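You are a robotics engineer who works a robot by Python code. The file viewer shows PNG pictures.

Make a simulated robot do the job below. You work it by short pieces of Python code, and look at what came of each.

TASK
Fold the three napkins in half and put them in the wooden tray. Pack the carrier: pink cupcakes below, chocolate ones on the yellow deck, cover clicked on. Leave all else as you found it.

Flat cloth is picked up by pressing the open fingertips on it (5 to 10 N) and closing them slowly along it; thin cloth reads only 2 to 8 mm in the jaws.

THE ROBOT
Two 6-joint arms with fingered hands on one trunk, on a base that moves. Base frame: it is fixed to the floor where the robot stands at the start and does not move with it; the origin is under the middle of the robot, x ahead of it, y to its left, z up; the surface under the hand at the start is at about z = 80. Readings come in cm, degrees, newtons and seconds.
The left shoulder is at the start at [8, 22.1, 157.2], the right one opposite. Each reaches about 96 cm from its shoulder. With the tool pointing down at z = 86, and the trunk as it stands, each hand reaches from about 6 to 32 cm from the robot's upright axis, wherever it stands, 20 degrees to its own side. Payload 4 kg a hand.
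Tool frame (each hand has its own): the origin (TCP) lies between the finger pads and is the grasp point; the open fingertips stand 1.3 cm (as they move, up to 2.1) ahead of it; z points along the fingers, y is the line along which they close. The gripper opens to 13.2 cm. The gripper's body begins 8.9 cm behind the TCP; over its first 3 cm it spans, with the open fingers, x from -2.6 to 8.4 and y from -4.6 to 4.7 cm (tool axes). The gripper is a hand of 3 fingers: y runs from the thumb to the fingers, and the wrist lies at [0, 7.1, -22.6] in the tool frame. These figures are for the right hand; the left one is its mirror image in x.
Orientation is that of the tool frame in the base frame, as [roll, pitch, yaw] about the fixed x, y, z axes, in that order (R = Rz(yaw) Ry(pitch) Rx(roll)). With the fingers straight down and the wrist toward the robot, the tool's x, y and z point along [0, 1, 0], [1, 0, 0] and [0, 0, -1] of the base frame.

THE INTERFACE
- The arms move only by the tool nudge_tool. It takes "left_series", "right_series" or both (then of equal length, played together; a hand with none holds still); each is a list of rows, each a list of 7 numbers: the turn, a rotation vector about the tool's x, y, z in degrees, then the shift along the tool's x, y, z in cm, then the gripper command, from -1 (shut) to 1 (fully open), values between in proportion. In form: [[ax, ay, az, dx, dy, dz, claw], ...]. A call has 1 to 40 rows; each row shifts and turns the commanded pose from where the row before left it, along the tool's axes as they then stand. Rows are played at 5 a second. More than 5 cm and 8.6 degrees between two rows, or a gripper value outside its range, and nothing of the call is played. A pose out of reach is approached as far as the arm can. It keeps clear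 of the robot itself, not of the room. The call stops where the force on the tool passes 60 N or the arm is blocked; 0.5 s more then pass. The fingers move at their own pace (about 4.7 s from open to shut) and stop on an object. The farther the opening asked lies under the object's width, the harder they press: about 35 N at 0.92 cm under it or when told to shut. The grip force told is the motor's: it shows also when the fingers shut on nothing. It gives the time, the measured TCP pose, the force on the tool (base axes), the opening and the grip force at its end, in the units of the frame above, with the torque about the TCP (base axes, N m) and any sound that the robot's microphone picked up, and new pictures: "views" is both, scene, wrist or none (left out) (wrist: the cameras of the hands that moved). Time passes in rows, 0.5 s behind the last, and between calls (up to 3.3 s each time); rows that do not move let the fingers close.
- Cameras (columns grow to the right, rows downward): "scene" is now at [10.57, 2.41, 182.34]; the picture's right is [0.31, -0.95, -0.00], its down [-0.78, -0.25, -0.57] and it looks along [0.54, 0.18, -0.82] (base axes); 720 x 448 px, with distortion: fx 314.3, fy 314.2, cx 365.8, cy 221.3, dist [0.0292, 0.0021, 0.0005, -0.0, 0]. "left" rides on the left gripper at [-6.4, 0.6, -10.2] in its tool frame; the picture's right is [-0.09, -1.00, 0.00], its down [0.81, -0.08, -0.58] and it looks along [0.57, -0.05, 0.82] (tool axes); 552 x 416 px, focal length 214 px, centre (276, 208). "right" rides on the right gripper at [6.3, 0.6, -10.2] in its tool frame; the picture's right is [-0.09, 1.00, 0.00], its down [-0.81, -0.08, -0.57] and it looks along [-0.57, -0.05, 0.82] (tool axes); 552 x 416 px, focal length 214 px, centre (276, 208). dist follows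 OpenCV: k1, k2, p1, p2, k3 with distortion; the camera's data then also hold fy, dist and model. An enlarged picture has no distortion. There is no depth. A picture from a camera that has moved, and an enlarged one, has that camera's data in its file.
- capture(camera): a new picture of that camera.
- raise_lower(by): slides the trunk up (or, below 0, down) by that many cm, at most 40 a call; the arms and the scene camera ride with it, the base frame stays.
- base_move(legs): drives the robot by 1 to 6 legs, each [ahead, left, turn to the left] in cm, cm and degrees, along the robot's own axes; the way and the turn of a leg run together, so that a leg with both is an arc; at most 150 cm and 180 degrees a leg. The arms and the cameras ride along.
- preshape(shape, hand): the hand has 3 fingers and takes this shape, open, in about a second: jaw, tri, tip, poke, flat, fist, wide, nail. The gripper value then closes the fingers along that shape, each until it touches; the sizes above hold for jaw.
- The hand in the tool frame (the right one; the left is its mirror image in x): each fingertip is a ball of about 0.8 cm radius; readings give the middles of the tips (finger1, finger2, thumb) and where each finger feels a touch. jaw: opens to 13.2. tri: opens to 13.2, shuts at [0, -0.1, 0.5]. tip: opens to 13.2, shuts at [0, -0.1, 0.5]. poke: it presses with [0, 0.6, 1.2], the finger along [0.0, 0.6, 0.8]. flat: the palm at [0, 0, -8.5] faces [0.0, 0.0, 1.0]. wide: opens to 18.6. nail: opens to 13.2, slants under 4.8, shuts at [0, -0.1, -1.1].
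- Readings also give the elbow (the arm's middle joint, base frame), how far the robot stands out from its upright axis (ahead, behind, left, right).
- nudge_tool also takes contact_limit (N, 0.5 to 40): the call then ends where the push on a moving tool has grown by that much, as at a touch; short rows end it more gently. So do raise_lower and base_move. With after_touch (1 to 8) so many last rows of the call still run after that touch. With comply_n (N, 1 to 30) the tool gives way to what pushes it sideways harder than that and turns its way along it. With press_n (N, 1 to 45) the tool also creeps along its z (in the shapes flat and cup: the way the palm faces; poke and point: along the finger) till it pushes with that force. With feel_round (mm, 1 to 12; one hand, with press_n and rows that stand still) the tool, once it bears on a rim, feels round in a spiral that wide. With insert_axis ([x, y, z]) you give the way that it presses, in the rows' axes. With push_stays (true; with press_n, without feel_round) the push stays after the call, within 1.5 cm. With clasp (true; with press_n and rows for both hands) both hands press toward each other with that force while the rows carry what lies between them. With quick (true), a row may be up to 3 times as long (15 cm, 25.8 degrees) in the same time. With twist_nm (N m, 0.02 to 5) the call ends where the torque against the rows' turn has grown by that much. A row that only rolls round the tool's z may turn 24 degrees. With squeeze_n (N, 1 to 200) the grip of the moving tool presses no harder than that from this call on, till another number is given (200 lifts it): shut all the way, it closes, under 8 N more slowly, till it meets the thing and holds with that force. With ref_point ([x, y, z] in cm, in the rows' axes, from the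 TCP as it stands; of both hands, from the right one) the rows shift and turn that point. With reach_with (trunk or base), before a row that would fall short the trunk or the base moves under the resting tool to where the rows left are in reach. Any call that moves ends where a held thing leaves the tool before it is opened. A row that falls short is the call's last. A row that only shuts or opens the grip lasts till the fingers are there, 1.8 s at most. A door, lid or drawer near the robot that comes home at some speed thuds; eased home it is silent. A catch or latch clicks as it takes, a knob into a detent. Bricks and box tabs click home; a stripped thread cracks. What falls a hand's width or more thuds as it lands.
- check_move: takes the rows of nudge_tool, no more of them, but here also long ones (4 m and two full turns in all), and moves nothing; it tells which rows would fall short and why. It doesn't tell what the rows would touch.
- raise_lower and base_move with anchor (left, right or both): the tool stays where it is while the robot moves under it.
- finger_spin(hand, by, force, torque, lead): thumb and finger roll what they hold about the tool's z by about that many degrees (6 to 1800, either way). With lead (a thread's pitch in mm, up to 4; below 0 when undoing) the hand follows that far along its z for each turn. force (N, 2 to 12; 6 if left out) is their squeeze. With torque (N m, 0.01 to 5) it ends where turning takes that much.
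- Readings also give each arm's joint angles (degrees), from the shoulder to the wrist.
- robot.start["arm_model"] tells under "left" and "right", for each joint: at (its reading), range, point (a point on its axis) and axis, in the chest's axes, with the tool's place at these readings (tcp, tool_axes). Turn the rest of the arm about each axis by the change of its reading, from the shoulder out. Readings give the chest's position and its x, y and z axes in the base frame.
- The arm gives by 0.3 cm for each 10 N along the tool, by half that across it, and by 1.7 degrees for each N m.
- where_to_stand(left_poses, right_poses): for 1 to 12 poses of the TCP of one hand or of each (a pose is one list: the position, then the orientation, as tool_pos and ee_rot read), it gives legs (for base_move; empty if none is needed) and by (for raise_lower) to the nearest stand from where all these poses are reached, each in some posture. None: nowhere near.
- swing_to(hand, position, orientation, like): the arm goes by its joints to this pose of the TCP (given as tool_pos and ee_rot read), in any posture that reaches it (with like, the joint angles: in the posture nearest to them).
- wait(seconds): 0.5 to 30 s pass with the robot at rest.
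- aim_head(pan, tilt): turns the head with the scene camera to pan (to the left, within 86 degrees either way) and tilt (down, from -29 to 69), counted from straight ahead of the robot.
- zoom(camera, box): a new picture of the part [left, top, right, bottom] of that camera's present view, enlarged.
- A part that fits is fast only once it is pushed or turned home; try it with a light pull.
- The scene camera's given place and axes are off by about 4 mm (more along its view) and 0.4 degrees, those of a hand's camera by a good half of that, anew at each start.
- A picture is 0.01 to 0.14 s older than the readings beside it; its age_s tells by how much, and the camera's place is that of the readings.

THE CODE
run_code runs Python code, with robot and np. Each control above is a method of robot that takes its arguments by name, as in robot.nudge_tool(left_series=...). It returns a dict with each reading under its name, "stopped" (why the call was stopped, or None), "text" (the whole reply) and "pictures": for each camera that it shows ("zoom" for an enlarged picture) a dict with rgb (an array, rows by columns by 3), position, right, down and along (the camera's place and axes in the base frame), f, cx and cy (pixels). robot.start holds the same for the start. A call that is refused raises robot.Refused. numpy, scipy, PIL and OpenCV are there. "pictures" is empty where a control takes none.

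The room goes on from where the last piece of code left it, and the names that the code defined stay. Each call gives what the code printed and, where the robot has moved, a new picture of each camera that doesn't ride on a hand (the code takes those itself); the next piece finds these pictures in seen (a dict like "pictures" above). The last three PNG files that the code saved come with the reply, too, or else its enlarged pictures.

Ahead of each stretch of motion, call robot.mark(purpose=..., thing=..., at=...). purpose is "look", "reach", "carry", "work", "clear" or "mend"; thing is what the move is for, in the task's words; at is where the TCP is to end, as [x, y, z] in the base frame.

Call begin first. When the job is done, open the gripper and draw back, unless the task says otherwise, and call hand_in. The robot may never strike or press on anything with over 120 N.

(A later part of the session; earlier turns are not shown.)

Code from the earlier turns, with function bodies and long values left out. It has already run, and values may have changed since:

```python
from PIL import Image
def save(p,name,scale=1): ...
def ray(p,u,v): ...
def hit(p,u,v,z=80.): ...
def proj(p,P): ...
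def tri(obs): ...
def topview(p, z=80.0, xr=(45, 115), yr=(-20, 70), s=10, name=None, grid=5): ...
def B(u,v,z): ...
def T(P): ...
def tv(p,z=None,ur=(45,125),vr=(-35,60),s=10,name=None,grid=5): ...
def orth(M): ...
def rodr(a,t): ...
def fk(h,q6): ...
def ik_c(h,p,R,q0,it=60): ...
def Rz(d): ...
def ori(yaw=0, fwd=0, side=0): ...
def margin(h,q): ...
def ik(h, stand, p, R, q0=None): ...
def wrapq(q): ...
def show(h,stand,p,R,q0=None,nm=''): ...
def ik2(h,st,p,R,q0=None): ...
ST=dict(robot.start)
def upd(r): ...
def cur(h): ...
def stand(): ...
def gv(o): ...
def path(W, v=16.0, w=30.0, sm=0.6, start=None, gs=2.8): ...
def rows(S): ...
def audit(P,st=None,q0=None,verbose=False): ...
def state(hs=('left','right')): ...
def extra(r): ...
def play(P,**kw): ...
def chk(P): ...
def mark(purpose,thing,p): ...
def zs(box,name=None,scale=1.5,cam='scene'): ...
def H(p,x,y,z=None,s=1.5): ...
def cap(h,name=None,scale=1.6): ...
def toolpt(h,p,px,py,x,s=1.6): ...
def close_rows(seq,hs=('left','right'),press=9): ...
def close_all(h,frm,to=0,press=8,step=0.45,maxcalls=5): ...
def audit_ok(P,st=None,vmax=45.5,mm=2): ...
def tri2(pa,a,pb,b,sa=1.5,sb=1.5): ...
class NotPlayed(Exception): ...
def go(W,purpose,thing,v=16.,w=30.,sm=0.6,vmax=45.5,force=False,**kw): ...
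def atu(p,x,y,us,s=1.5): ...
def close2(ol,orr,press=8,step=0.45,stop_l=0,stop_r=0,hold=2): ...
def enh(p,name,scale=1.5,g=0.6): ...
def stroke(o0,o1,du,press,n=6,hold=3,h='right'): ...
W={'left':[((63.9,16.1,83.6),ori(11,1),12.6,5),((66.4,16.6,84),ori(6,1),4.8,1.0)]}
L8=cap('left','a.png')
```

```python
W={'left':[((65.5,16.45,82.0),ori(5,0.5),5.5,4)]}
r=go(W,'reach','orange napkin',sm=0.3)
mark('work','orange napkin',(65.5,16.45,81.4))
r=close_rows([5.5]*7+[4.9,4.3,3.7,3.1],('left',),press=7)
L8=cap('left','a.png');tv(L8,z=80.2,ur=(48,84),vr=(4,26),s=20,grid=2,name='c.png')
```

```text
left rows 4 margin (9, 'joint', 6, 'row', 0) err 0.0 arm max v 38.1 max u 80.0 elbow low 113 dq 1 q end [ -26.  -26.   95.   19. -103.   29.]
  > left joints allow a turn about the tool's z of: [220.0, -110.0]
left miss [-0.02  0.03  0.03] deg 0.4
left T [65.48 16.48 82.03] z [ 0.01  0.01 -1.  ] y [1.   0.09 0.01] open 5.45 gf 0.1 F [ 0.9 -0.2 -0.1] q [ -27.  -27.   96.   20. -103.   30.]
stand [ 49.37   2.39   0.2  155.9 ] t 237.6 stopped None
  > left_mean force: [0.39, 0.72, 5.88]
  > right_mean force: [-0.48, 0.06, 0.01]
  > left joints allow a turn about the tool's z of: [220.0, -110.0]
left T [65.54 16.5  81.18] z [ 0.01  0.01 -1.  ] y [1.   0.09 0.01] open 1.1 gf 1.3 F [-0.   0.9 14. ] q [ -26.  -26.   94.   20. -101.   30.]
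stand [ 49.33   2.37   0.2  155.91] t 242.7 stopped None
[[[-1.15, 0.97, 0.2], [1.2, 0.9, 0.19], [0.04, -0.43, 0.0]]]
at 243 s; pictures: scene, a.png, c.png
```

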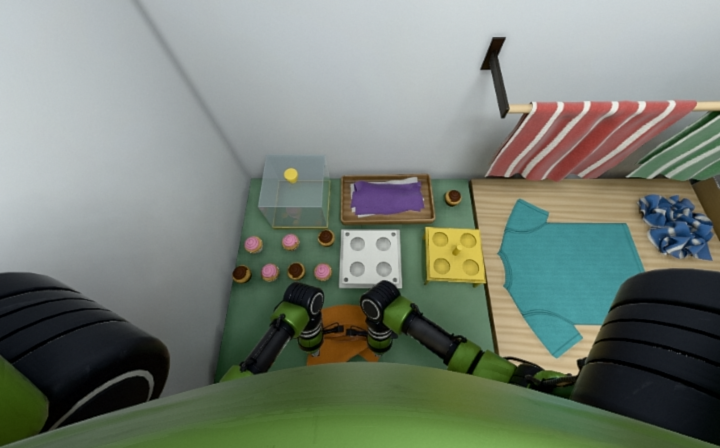

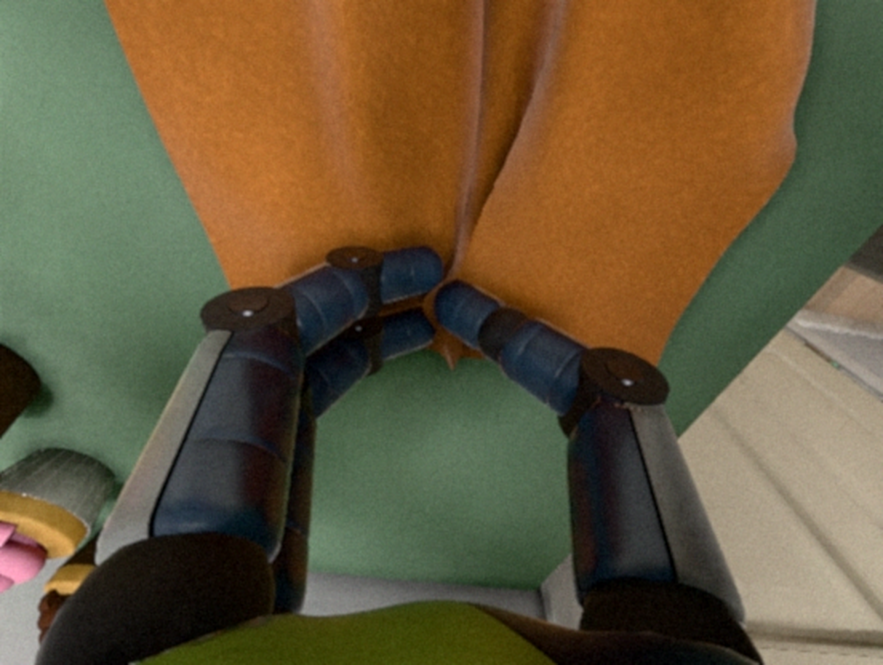

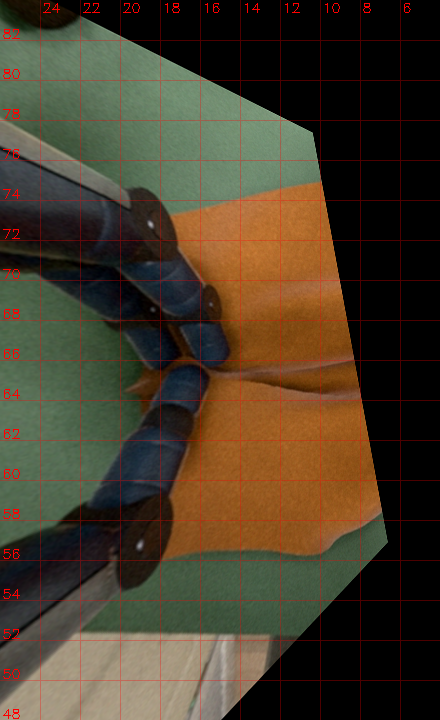

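```python
r=close_rows([0,0,0],('left',),press=5)
assert ST['left_gripper_force']>20
W={'left':[((68,16.4,87),ori(3,9),0,8),((75,14,95),ori(0,26),0,10),((84,8.5,101),ori(0,38),0),((92,6,103),ori(0,42),0),((99.5,5.4,103),ori(0,42),0)],
   'right':[((68,-1.5,87),ori(0,10),0,8),((75,-4,95),ori(0,26),0,10),((84,-9.6,101),ori(0,38),0),((92,-12.1,103),ori(0,43),0),((99.5,-12.7,103),ori(0,43),0)]}
r=go(W,'carry','orange napkin',v=14)
L9=cap('left','a.png');R9=cap('right','b.png');Z9=zs([310,150,460,270],'c.png')
```

```text
> left_mean force: [2.01, 0.47, 4.1]
  > right_mean force: [-0.48, 0.11, 0.07]
  > left joints allow a turn about the tool's z of: [220.0, -110.0]
left T [65.61 16.48 81.16] z [ 0.01  0.01 -1.  ] y [1.   0.09 0.01] open 0.78 gf 34.7 F [ 2.  -0.4  3.4] q [ -26.  -26.   94.   20. -101.   30.]
stand [ 49.38   2.38   0.2  155.89] t 243.6 stopped None
[[[-1.23, 0.61, 0.19], [1.32, 0.74, 0.21], [-0.01, -0.39, -0.09]]]
left rows 23 margin (10, 'joint', 6, 'row', 20) err 0.0 arm max v 41.6 max u 96.7 elbow low 110 dq 4 q end [ -30.    0.  106.   -1. -105.   30.]
right rows 23 margin (11, 'joint', 6, 'row', 22) err 0.0 arm max v 5.9 max u 96.3 elbow low 110 dq 5 q end [ -12.   -7.  113.   -1. -104.   12.]
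  > left joints allow a turn about the tool's z of: [200.0, -130.0]
  > right joints allow a turn about the tool's z of: [150.0, -190.0]
left miss [-0.04 -0.08 -0.25] deg 0.3
right miss [-0.05 -0.14 -0.08] deg 0.3
left T [ 99.46   5.32 102.75] z [ 0.67 -0.   -0.74] y [0.74 0.   0.67] open 0.75 gf 34.8 F [-0.2 -1.4  0.1] q [ -31.   -0.  107.   -1. -105.   30.]
right T [ 99.45 -12.84 102.92] z [ 0.68 -0.01 -0.73] y [ 0.73 -0.    0.68] open 0.0 gf 34.8 F [0.6 0.  0. ] q [ -12.   -8.  114.   -1. -104.   12.]
stand [ 49.56   2.32   0.2  155.9 ] t 249.4 stopped None
at 249 s; pictures: scene, a.png, b.png, c.png
```

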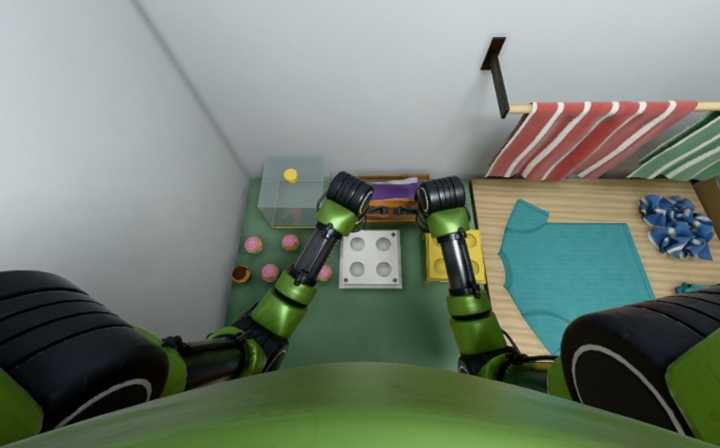

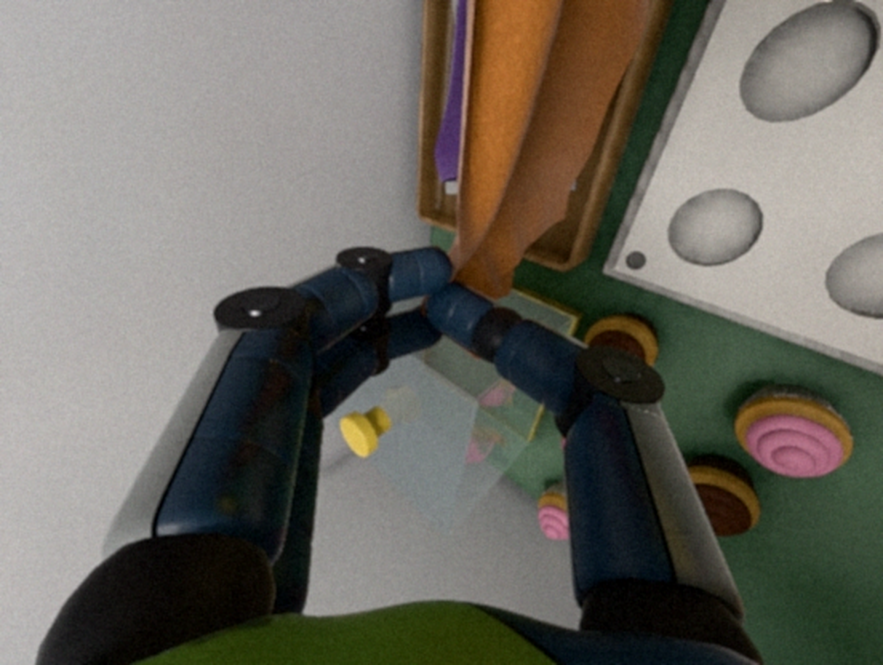

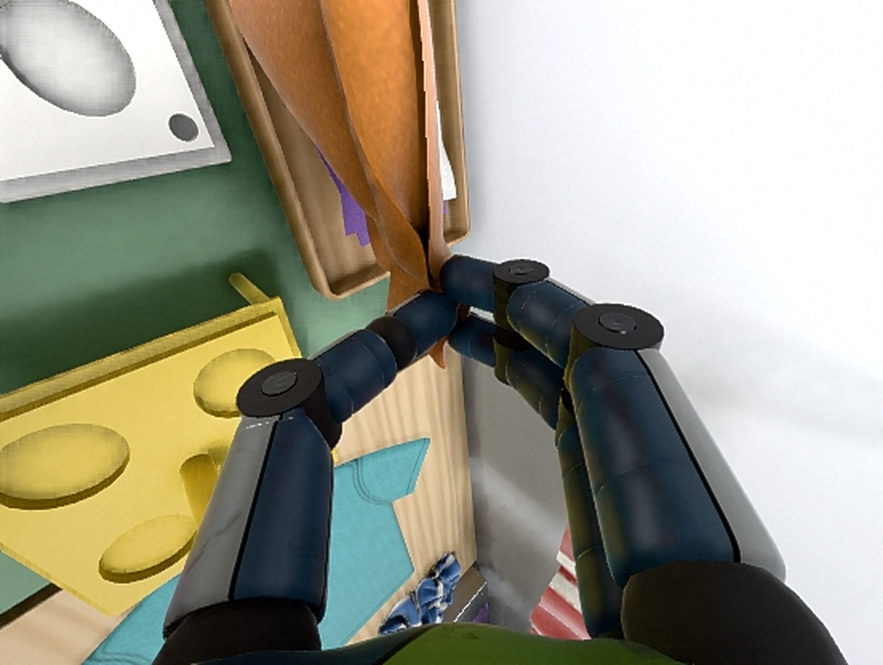

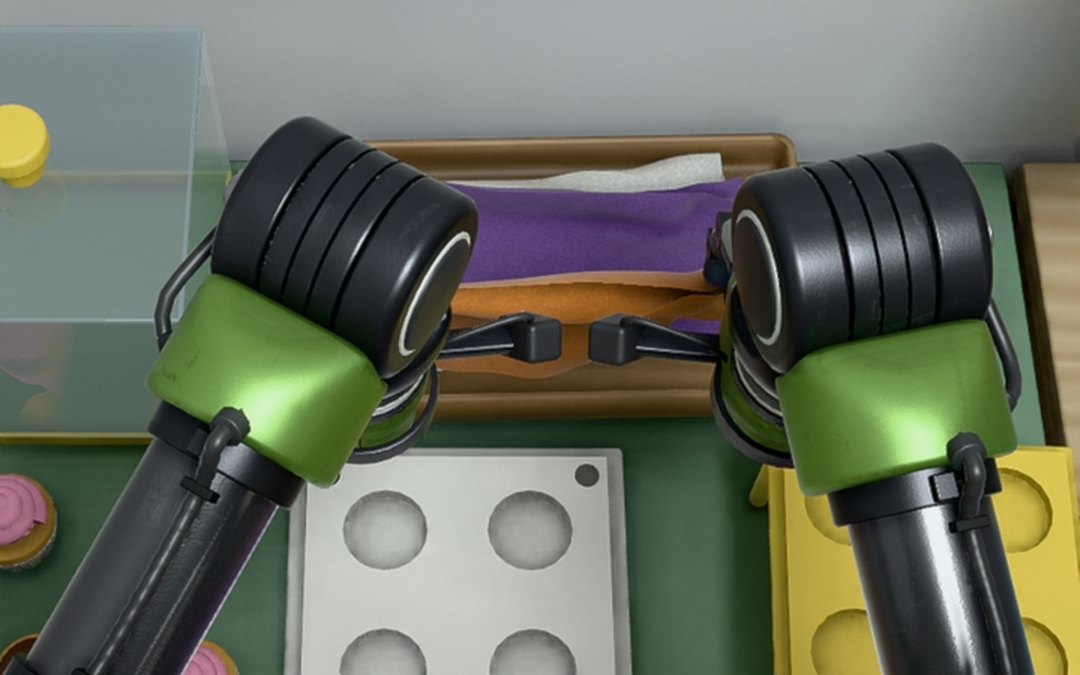

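```python
mark('carry','orange napkin',(115.4,3.9,84.6))
r=upd(robot.raise_lower(by=-9)); extra(r); state()
W={'left':[((103.5,4.3,90.8),ori(0,38),0),((109,4.0,88),ori(0,34),0),((113,4.0,85.8),ori(0,31),0),((115.2,4.0,84.5),ori(0,30),0,5)],
   'right':[((103,-14.0,89),ori(0,37),0),((108,-14.4,86.9),ori(0,32),0),((111.8,-14.4,85.4),ori(0,28),0),((114.0,-14.4,84.6),ori(0,26),0,5)]}
r=go(W,'carry','orange napkin',v=8)
L6=cap('left','a.png');R6=cap('right','b.png');Z6=zs([330,150,450,230],'c.png')
```

```text
left T [99.42  5.32 93.83] z [ 0.67 -0.   -0.74] y [0.74 0.   0.67] open 0.75 gf 35.2 F [ 0.2 -0.8  0. ] q [ -31.   -0.  107.   -1. -105.   30.]
right T [ 99.48 -12.85  93.94] z [ 0.68 -0.   -0.73] y [ 0.73 -0.    0.68] open 0.0 gf 34.6 F [ 0.9 -0.1  0.8] q [ -12.   -8.  114.   -1. -104.   12.]
stand [ 49.58   2.32   0.2  146.88] t 251.0 stopped None
left rows 17 margin (10, 'joint', 6, 'row', 0) err 0.0 arm max v 30.4 max u 117.0 elbow low 101 dq 6 q end [-21.  34.  45.   4. -88.  21.]
right rows 17 margin (11, 'joint', 6, 'row', 0) err 0.0 arm max v -5.8 max u 117.5 elbow low 101 dq 5 q end [ -6.  26.  59.   1. -99.   6.]
  > left joints allow a turn about the tool's z of: [190.0, -140.0]
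  > right joints allow a turn about the tool's z of: [160.0, -170.0]
left miss [-0.03  0.05 -0.05] deg 0.1
right miss [ 0.03  0.1  -0.02] deg 0.4
left T [115.17   4.05  84.45] z [ 0.5   0.   -0.86] y [0.86 0.   0.5 ] open 0.75 gf 35.3 F [-0.3 -2.2  0.3] q [-21.  32.  49.   4. -90.  21.]
right T [114.03 -14.3   84.58] z [ 0.44  0.01 -0.9 ] y [ 0.9  -0.    0.44] open 0.0 gf 35.0 F [-0.   2.2  0.3] q [ -6.  25.  61.   2. -99.   6.]
stand [ 49.77   2.3    0.2  146.89] t 255.2 stopped None
at 255 s; pictures: scene, a.png, b.png, c.png
```

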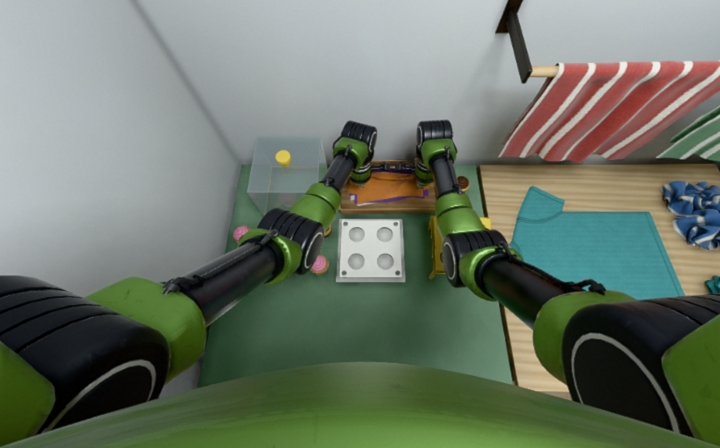

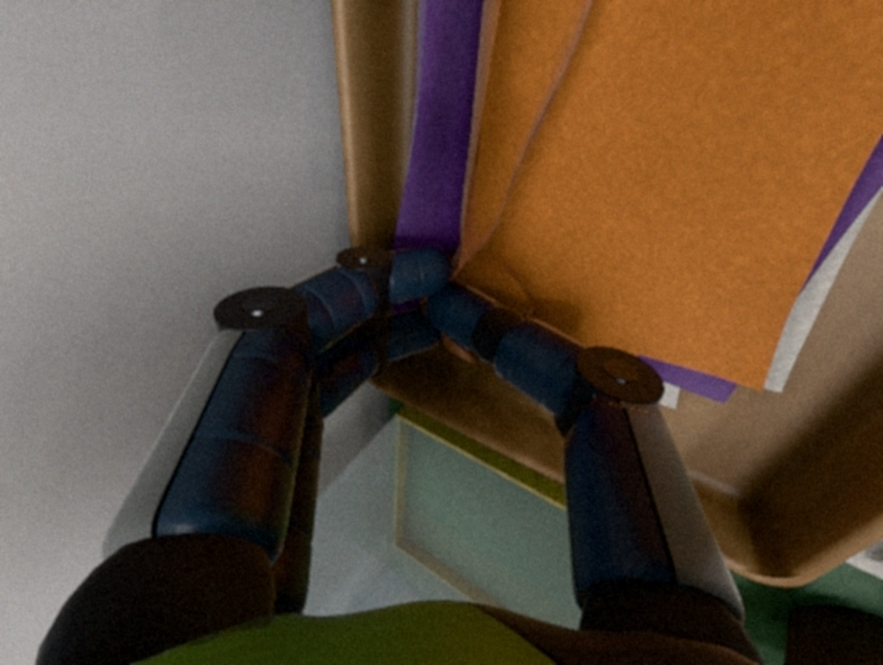

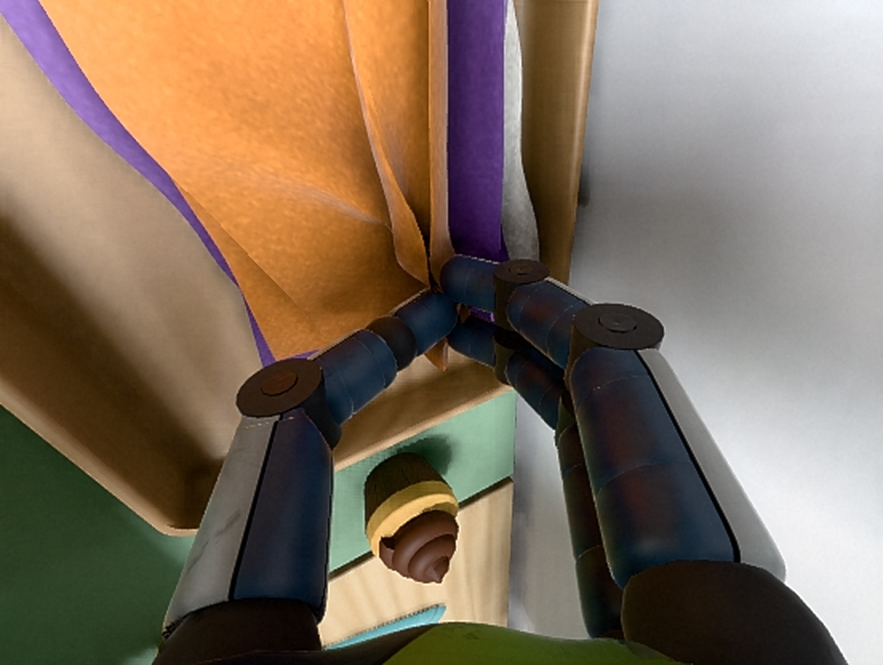

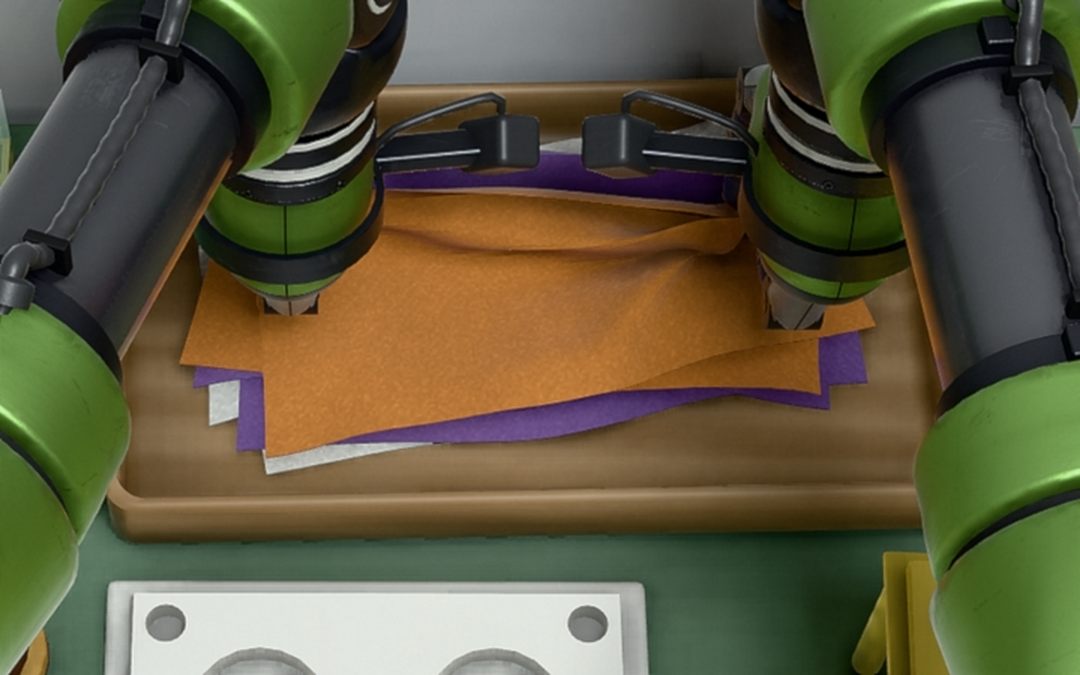

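```python
W={'left':[((114,4,89),ori(0,34),0),((108,4.2,95.5),ori(0,42),0)],'right':[((113.5,-14.2,89),ori(0,33),0),((108,-14,95.5),ori(0,42),0)]}
r=go(W,'mend','orange napkin',v=10)
r=upd(robot.raise_lower(by=9)); extra(r); state()
W={'left':[((94,5.5,100),ori(0,37),0),((81,7,92),ori(0,24),0),((74,7,87),ori(0,15),0,10),((68,7,83.6),ori(0,10),0,9),((64.5,7,82.4),ori(0,8),0,6)],
   'right':[((94,-12.7,100),ori(0,38),0),((81,-11.2,92),ori(0,26),0),((74,-11.2,87),ori(0,17),0,10),((68,-11.2,83.6),ori(0,11),0,9),((64.5,-11.2,82.4),ori(0,8),0,6)]}
r=go(W,'mend','orange napkin',v=15)
L8=cap('left','a.png');R8=cap('right')
a=tv(L8,z=80.3,ur=(56,84),vr=(-6,16),s=20,grid=2);b=tv(R8,z=80.3,ur=(56,84),vr=(-20,2),s=20,grid=2)
Image.fromarray(np.hstack([a,b])).save('c.png');_=zs([330,150,450,230],'b.png')
```

```text
left rows 10 margin (11, 'joint', 6, 'row', 10) err 0.0 arm max v 27.2 max u 117.0 elbow low 103 dq 7 q end [ -26.   12.   94.   -1. -104.   26.]
right rows 10 margin (9, 'joint', 6, 'row', 10) err 0.0 arm max v -7.0 max u 117.4 elbow low 102 dq 7 q end [  -8.    6.  102.   -0. -106.    8.]
  > left joints allow a turn about the tool's z of: [200.0, -130.0]
  > right joints allow a turn about the tool's z of: [150.0, -180.0]
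left miss [ 0.02 -0.01  0.04] deg 0.4
right miss [ 0.02 -0.02 -0.  ] deg 0.2
left T [108.02   4.19  95.54] z [ 0.67 -0.01 -0.74] y [ 0.74 -0.    0.67] open 0.75 gf 35.4 F [ 0.4 -1.4 -1. ] q [ -26.   12.   95.   -1. -105.   26.]
right T [108.02 -14.02  95.5 ] z [ 0.67  0.   -0.74] y [0.74 0.   0.67] open 0.0 gf 35.2 F [ 0.7  0.2 -0.1] q [  -8.    6.  103.   -0. -106.    8.]
stand [ 49.64   2.31   0.2  146.89] t 257.6 stopped None
left T [108.05   4.17 104.46] z [ 0.67 -0.01 -0.75] y [ 0.75 -0.    0.67] open 0.75 gf 35.1 F [-0.2 -1.1 -0.7] q [ -26.   12.   95.   -1. -105.   26.]
right T [107.97 -14.04 104.42] z [ 0.67 -0.   -0.75] y [0.75 0.   0.67] open 0.0 gf 35.3 F [0.9 0.2 0.1] q [  -8.    6.  103.   -0. -106.    8.]
stand [ 49.7    2.3    0.2  155.86] t 259.5 stopped None
left rows 25 margin (9, 'joint', 6, 'row', 5) err 0.0 arm max v 41.4 max u 105.3 elbow low 110 dq 4 q end [-57. -22.  95.  27. -91.  53.]
right rows 25 margin (8, 'joint', 6, 'row', 2) err 0.0 arm max v -4.2 max u 105.2 elbow low 110 dq 4 q end [-38. -32. 100.  19. -94.  35.]
  > left joints allow a turn about the tool's z of: [240.0, -80.0]
  > right joints allow a turn about the tool's z of: [100.0, -170.0]
left miss [ 0.01  0.03 -0.11] deg 0.6
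right miss [ 0.1   0.05 -0.02] deg 0.5
left T [64.51  7.03 82.29] z [ 0.14  0.01 -0.99] y [0.99 0.   0.14] open 0.75 gf 35.0 F [ 1.2 -1.2  1. ] q [-58. -22.  94.  26. -90.  54.]
right T [ 64.6  -11.15  82.38] z [ 0.15 -0.01 -0.99] y [ 0.99 -0.    0.15] open 0.0 gf 35.3 F [ 0.3  1.  -0.2] q [-38. -32. 100.  19. -94.  36.]
stand [ 49.36   2.34   0.2  155.86] t 265.7 stopped None
at 266 s; pictures: scene, a.png, c.png, b.png
```

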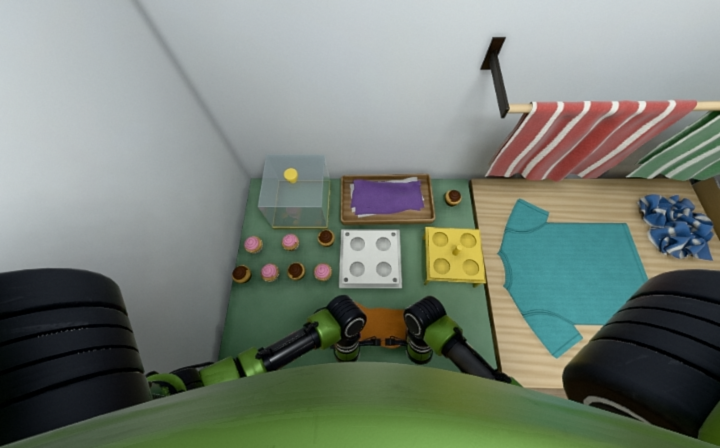

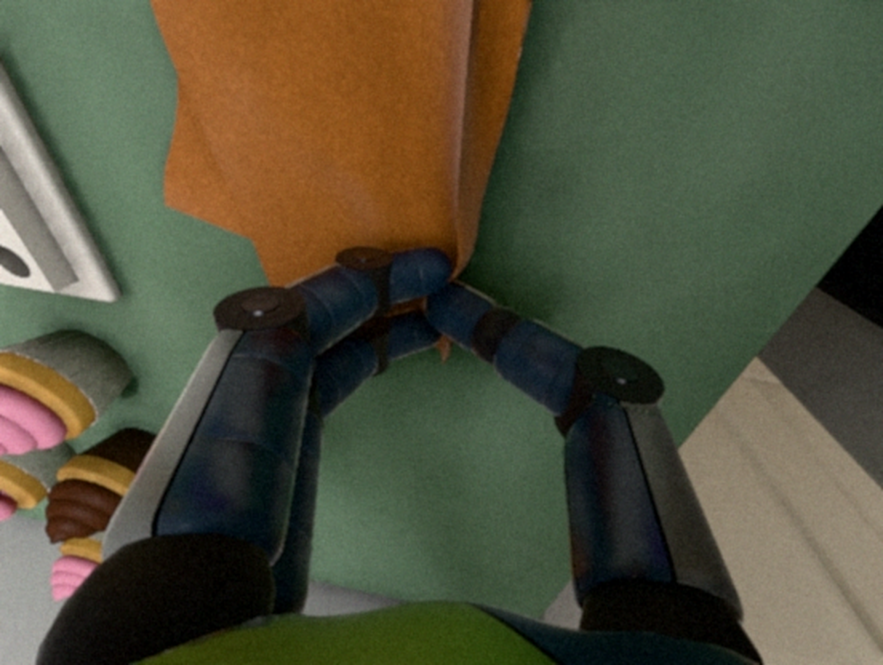

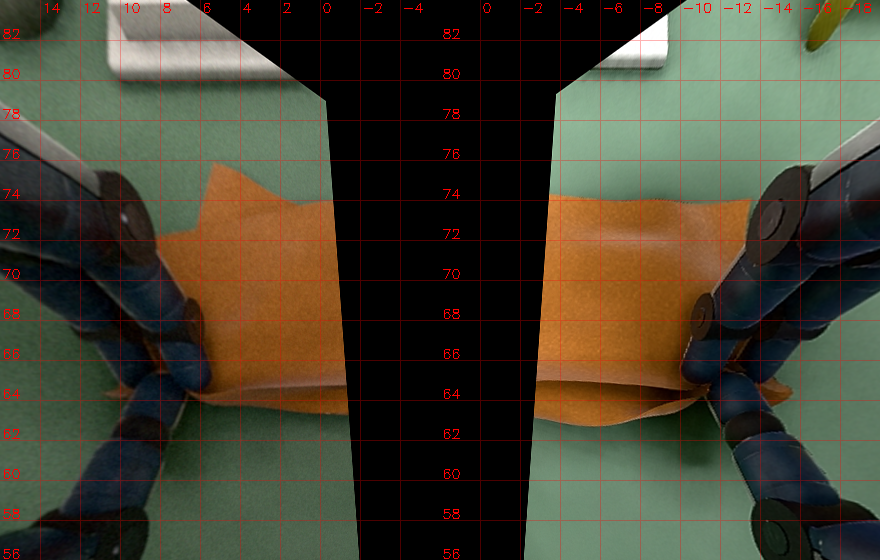

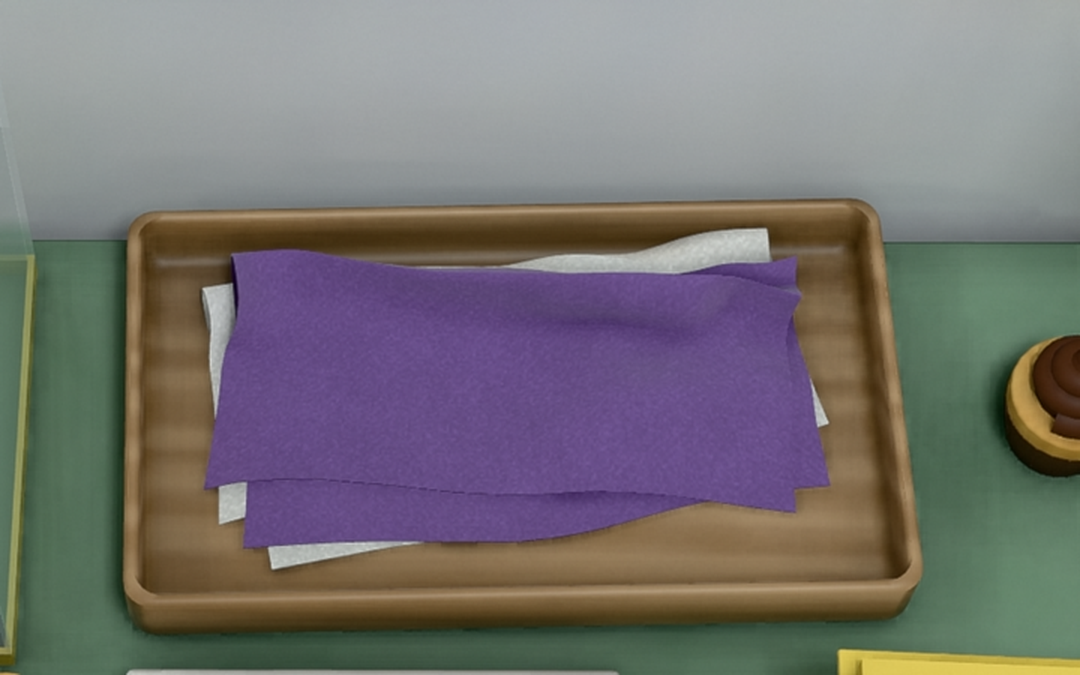

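```python
W={'left':[((64.3,7,82.8),ori(0,8),2.6,0.5),((64.5,7.3,85.5),ori(0,8),3.5,5),((70,9.5,87),ori(-15,8),4.3,8)]}
r=go(W,'mend','orange napkin')
L8=cap('left','a.png');tv(L8,z=80.3,ur=(56,82),vr=(-6,18),s=25,grid=2,name='c.png');_=zs([320,290,420,365],'b.png')
```

```text
left rows 16 margin (5, 'joint', 6, 'row', 16) err 0.0 arm max v 41.9 max u 80.6 elbow low 111 dq 5 q end [ -45.  -20.  101.   15. -110.   32.]
  > left joints allow a turn about the tool's z of: [30.0, -120.0]
left miss [ 0.08  0.02 -0.06] deg 0.4
left T [70.08  9.52 86.94] z [ 0.13 -0.   -0.99] y [ 0.96 -0.26  0.13] open 4.17 gf 0.0 F [-0.1 -0.4 -0.4] q [ -45.  -21.  102.   15. -110.   32.]
stand [ 49.37   2.33   0.2  155.86] t 269.4 stopped None
at 269 s; pictures: scene, a.png, c.png, b.png
```

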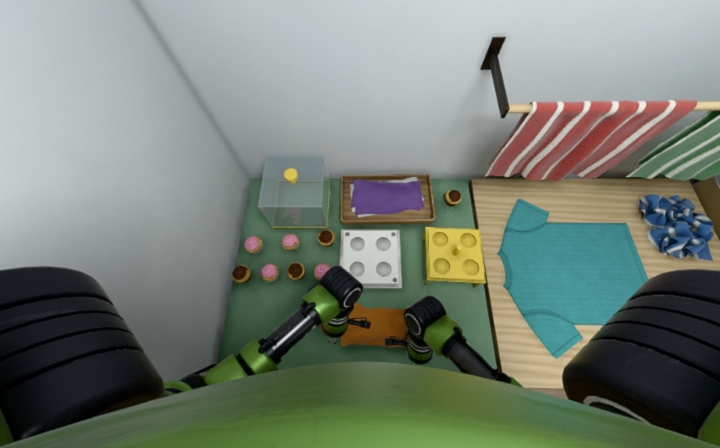

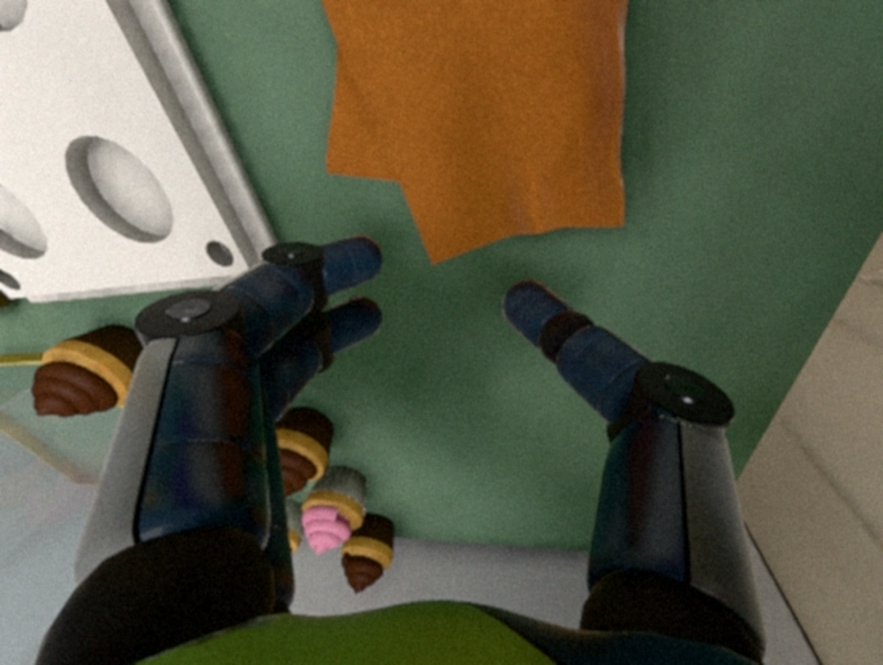

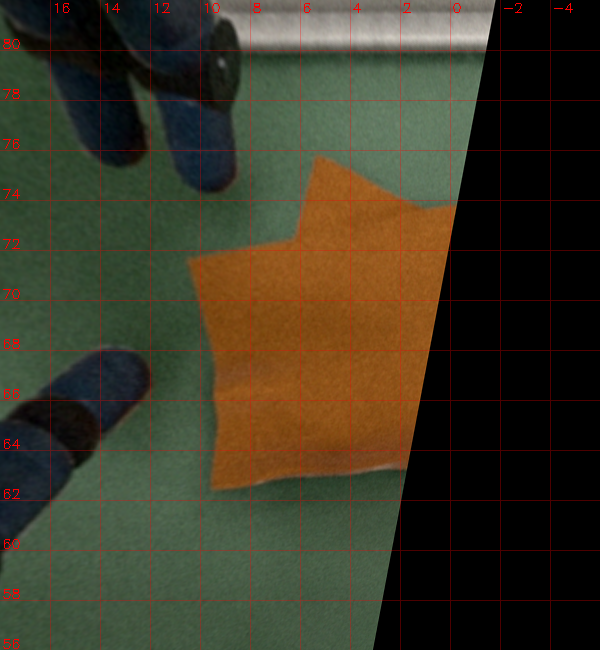

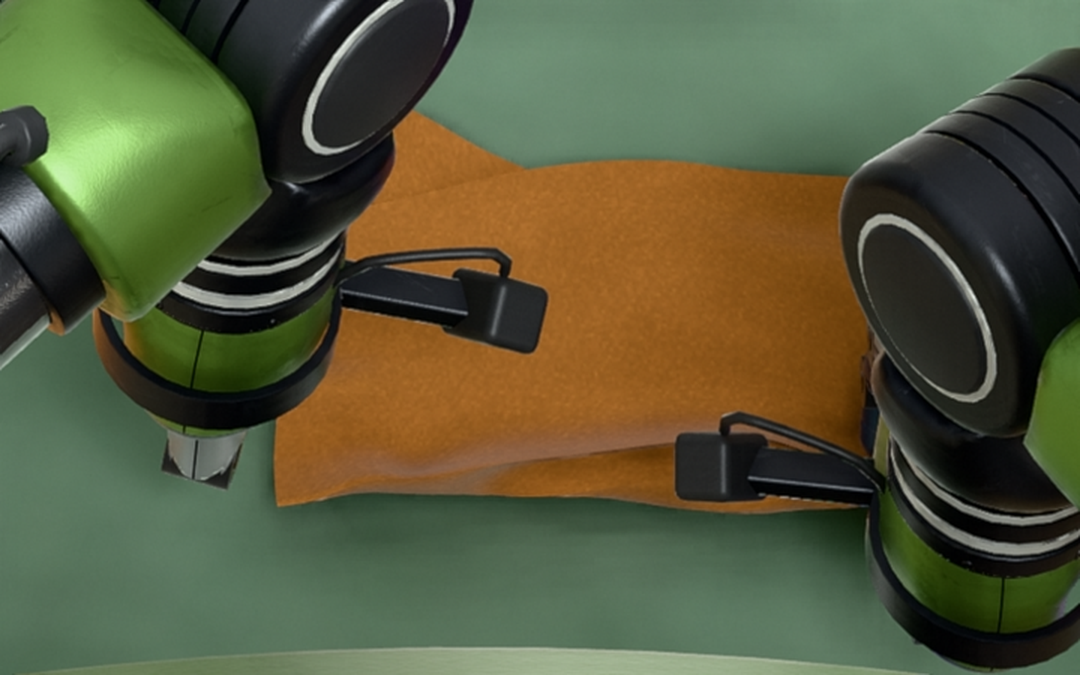

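```python
import inspect
print(stand(), cur('left'), cur('right'))
ps=cap('scene','s.png'); pl=cap('left','l.png'); pr=cap('right','r.png')
```

```text
(np.float64(49.36619814122296), np.float64(2.3283000411277937), np.float64(0.19999999999999574), np.float64(155.86)) (array([70.08,  9.52, 86.94]), array([[ 0.26,  0.96,  0.13],
       [ 0.97, -0.26, -0.  ],
       [ 0.03,  0.13, -0.99]])) (array([ 64.62, -11.18,  82.38]), array([[ 0.  ,  0.99,  0.15],
       [ 1.  , -0.  , -0.01],
       [-0.01,  0.15, -0.99]]))
at 269 s; pictures: s.png, l.png, r.png
```

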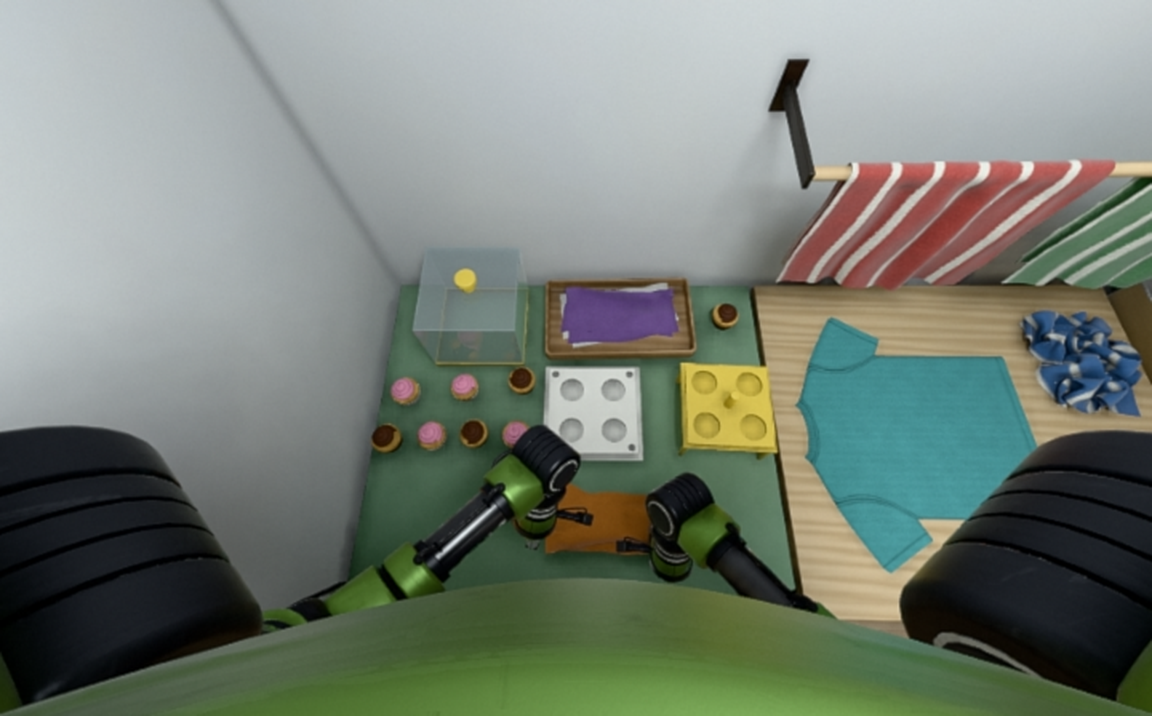

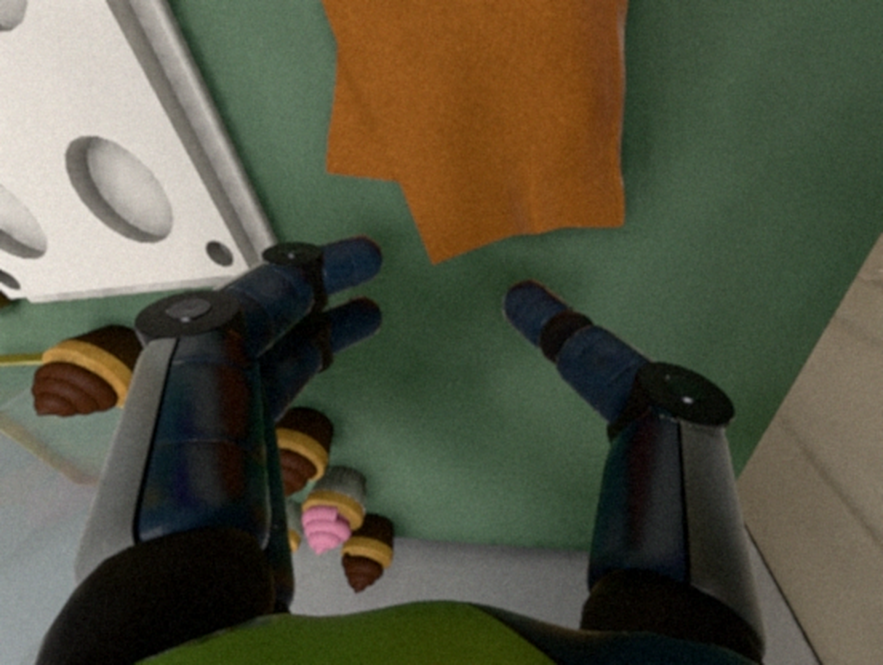

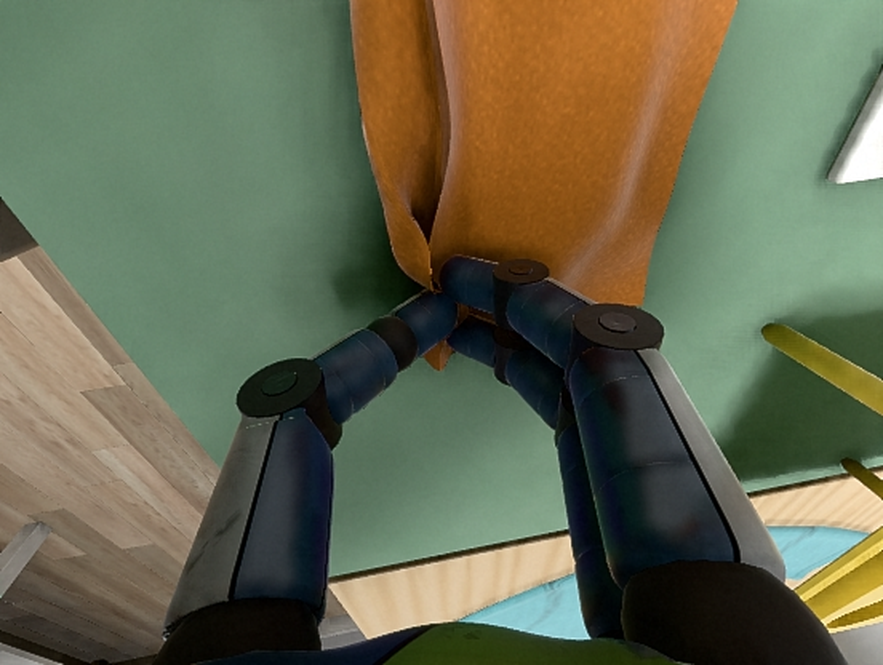

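```python
z=zs([310,285,440,366],'z.png')
a=tv(pl,80.3,(58,82),(-16,16),s=25,grid=2)
b=tv(z,80.3,(58,82),(-16,16),s=25,grid=2)
c=tv(pr,80.3,(58,82),(-16,16),s=25,grid=2)
Image.fromarray(np.vstack([a,b])).save('a.png'); Image.fromarray(c).save('b.png')
print(ST['text'])
```

```text
time: 269.4
left_tool_pos: [63.66, 30.82, 86.94]
left_ee_rot: [172.5, -1.8, 93.3]
left_force: [0.0, -0.4, -0.4]
left_ft_torque: [0.07, -0.01, -0.01]
left_opening: 4.17
left_gripper_force: 0.0
left_shape: jaw
left_fingertips: [[-1.15, 2.87, 0.47], [1.18, 2.92, 0.43], [0.0, -2.99, 0.34]]
left_joint angles: [-45.3, -20.7, 0.0, 101.5, 15.4, -109.6, 32.5]
left_elbow: [38.2, 45.5, 119.5]
right_tool_pos: [64.9, 9.45, 82.38]
right_ee_rot: [171.6, 0.3, 108.0]
right_force: [0.2, 0.1, 0.4]
right_ft_torque: [0.03, 0.01, -0.01]
right_opening: 0.0
right_gripper_force: 35.5
right_shape: jaw
right_fingertips: [[1.2, 0.61, 0.49], [-1.18, 0.55, 0.59], [-0.01, -0.48, 0.17]]
right_joint angles: [-38.4, -31.6, 0.0, 99.8, 18.8, -93.9, 35.6]
right_elbow: [51.6, -14.6, 121.9]
left joints allow a turn about the tool's z of: [30.0, -120.0]
trunk travel left (down, up): [-81.2, 2.8]
robot x, y, heading: [46.03, 17.52, 18.3]
stands out: [31.0, 29.0, 36.0, 40.0]
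chest position: [46.2, 17.55, 155.86]
chest axes: [[0.9504, 0.311, -0.0003], [-0.311, 0.9504, 0.0002], [0.0003, -0.0001, 1.0]]
head pan, tilt: [0.0, 66.0]
at 269 s; pictures: z.png, a.png, b.png
```

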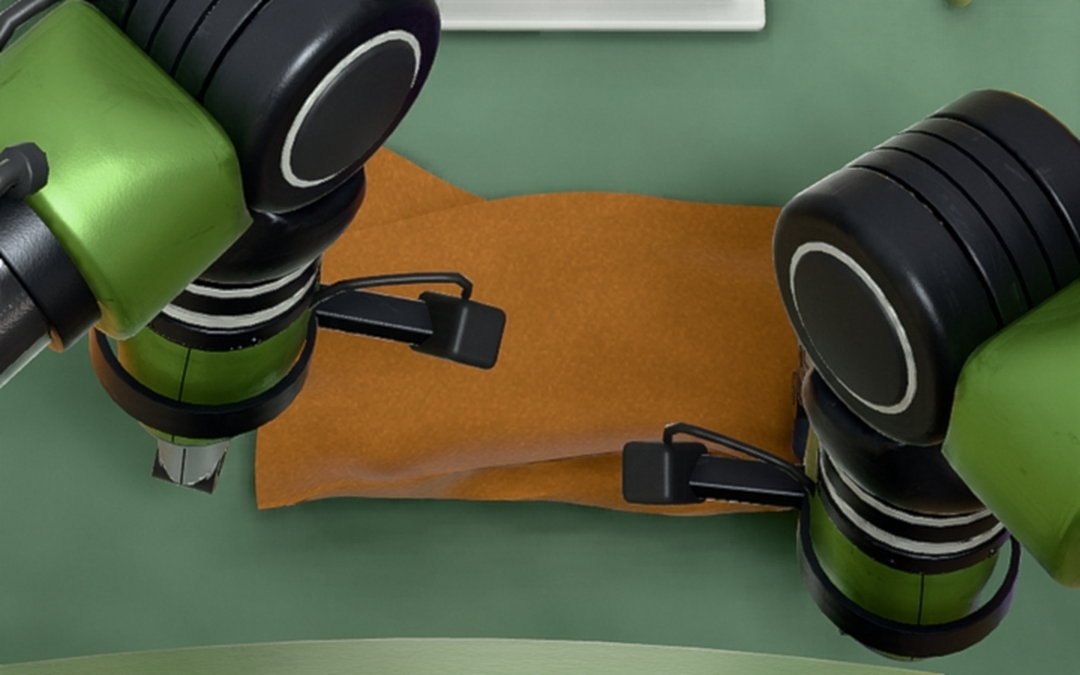

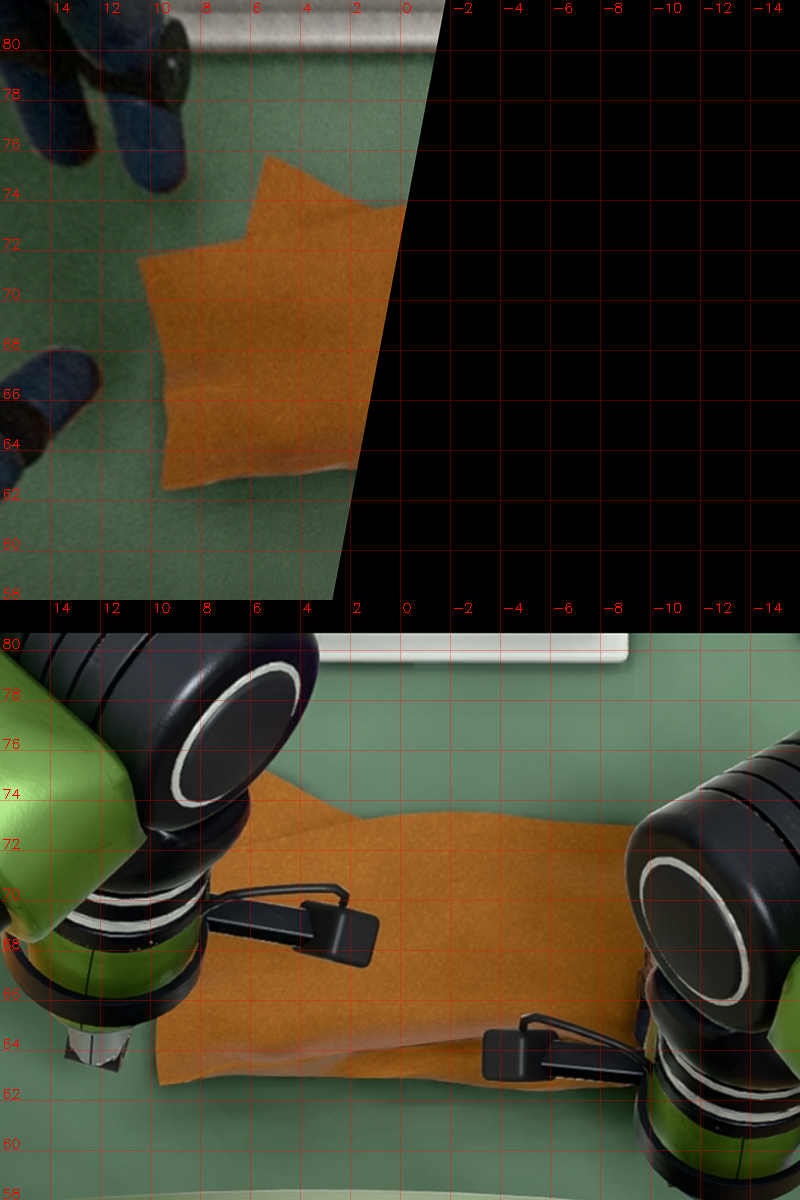

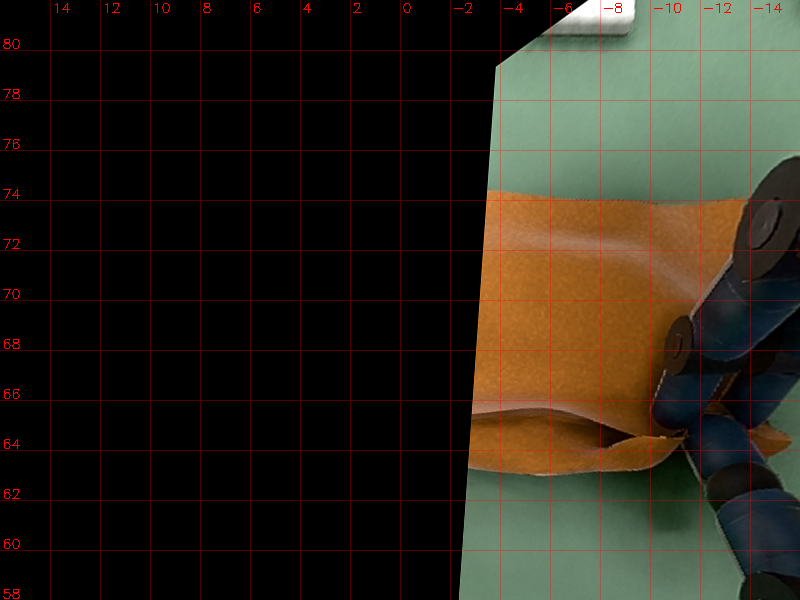

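```python
yw=-27; d=np.array([np.cos(np.radians(yw)),np.sin(np.radians(yw))]); n=np.array([-d[1],d[0]])
M=np.array([74.5,4.3])+1.2*n; c0=M-3.75*d
print(M,c0,M-7.6*d,M-2.9*d)
R=ori(yw,0,0)
try:
    r=go({'left':[((c0[0],c0[1],83.3),R,5.9),((c0[0],c0[1],82.1),R,5.9,4)]},'mend','orange napkin',v=8)
    pl=cap('left','l.png'); tv(pl,80.3,(58,82),(-6,16),s=30,grid=2,name='a.png')
    p,Rc=cur('left'); print([(p+Rc@np.array(t)).round(2) for t in ST['left_fingertips']])
except NotPlayed: print('not played')
```

```text
[75.04  5.37] [71.7   7.07] [68.27  8.82] [72.46  6.69]
left rows 8 margin (2, 'joint', 6, 'row', 4) err 0.0 arm max v 38.9 max u 85.0 elbow low 110 dq 5 q end [ -44.   -9.   82.   12. -111.   18.]
  > left joints allow a turn about the tool's z of: [190.0, -140.0]
left miss [ 0.04  0.01 -0.01] deg 0.2
left T [71.74  7.08 82.09] z [ 0. -0. -1.] y [ 0.89 -0.45  0.  ] open 5.83 gf 0.1 F [1.1 0.1 0.1] q [ -45.  -10.   83.   12. -111.   18.]
stand [ 49.39   2.31   0.2  155.86] t 271.2 stopped None
[array([74.45,  4.37, 81.66]), array([75.57,  6.48, 81.62]), array([68.41,  8.79, 81.64])]
at 271 s; pictures: scene, l.png, a.png
```

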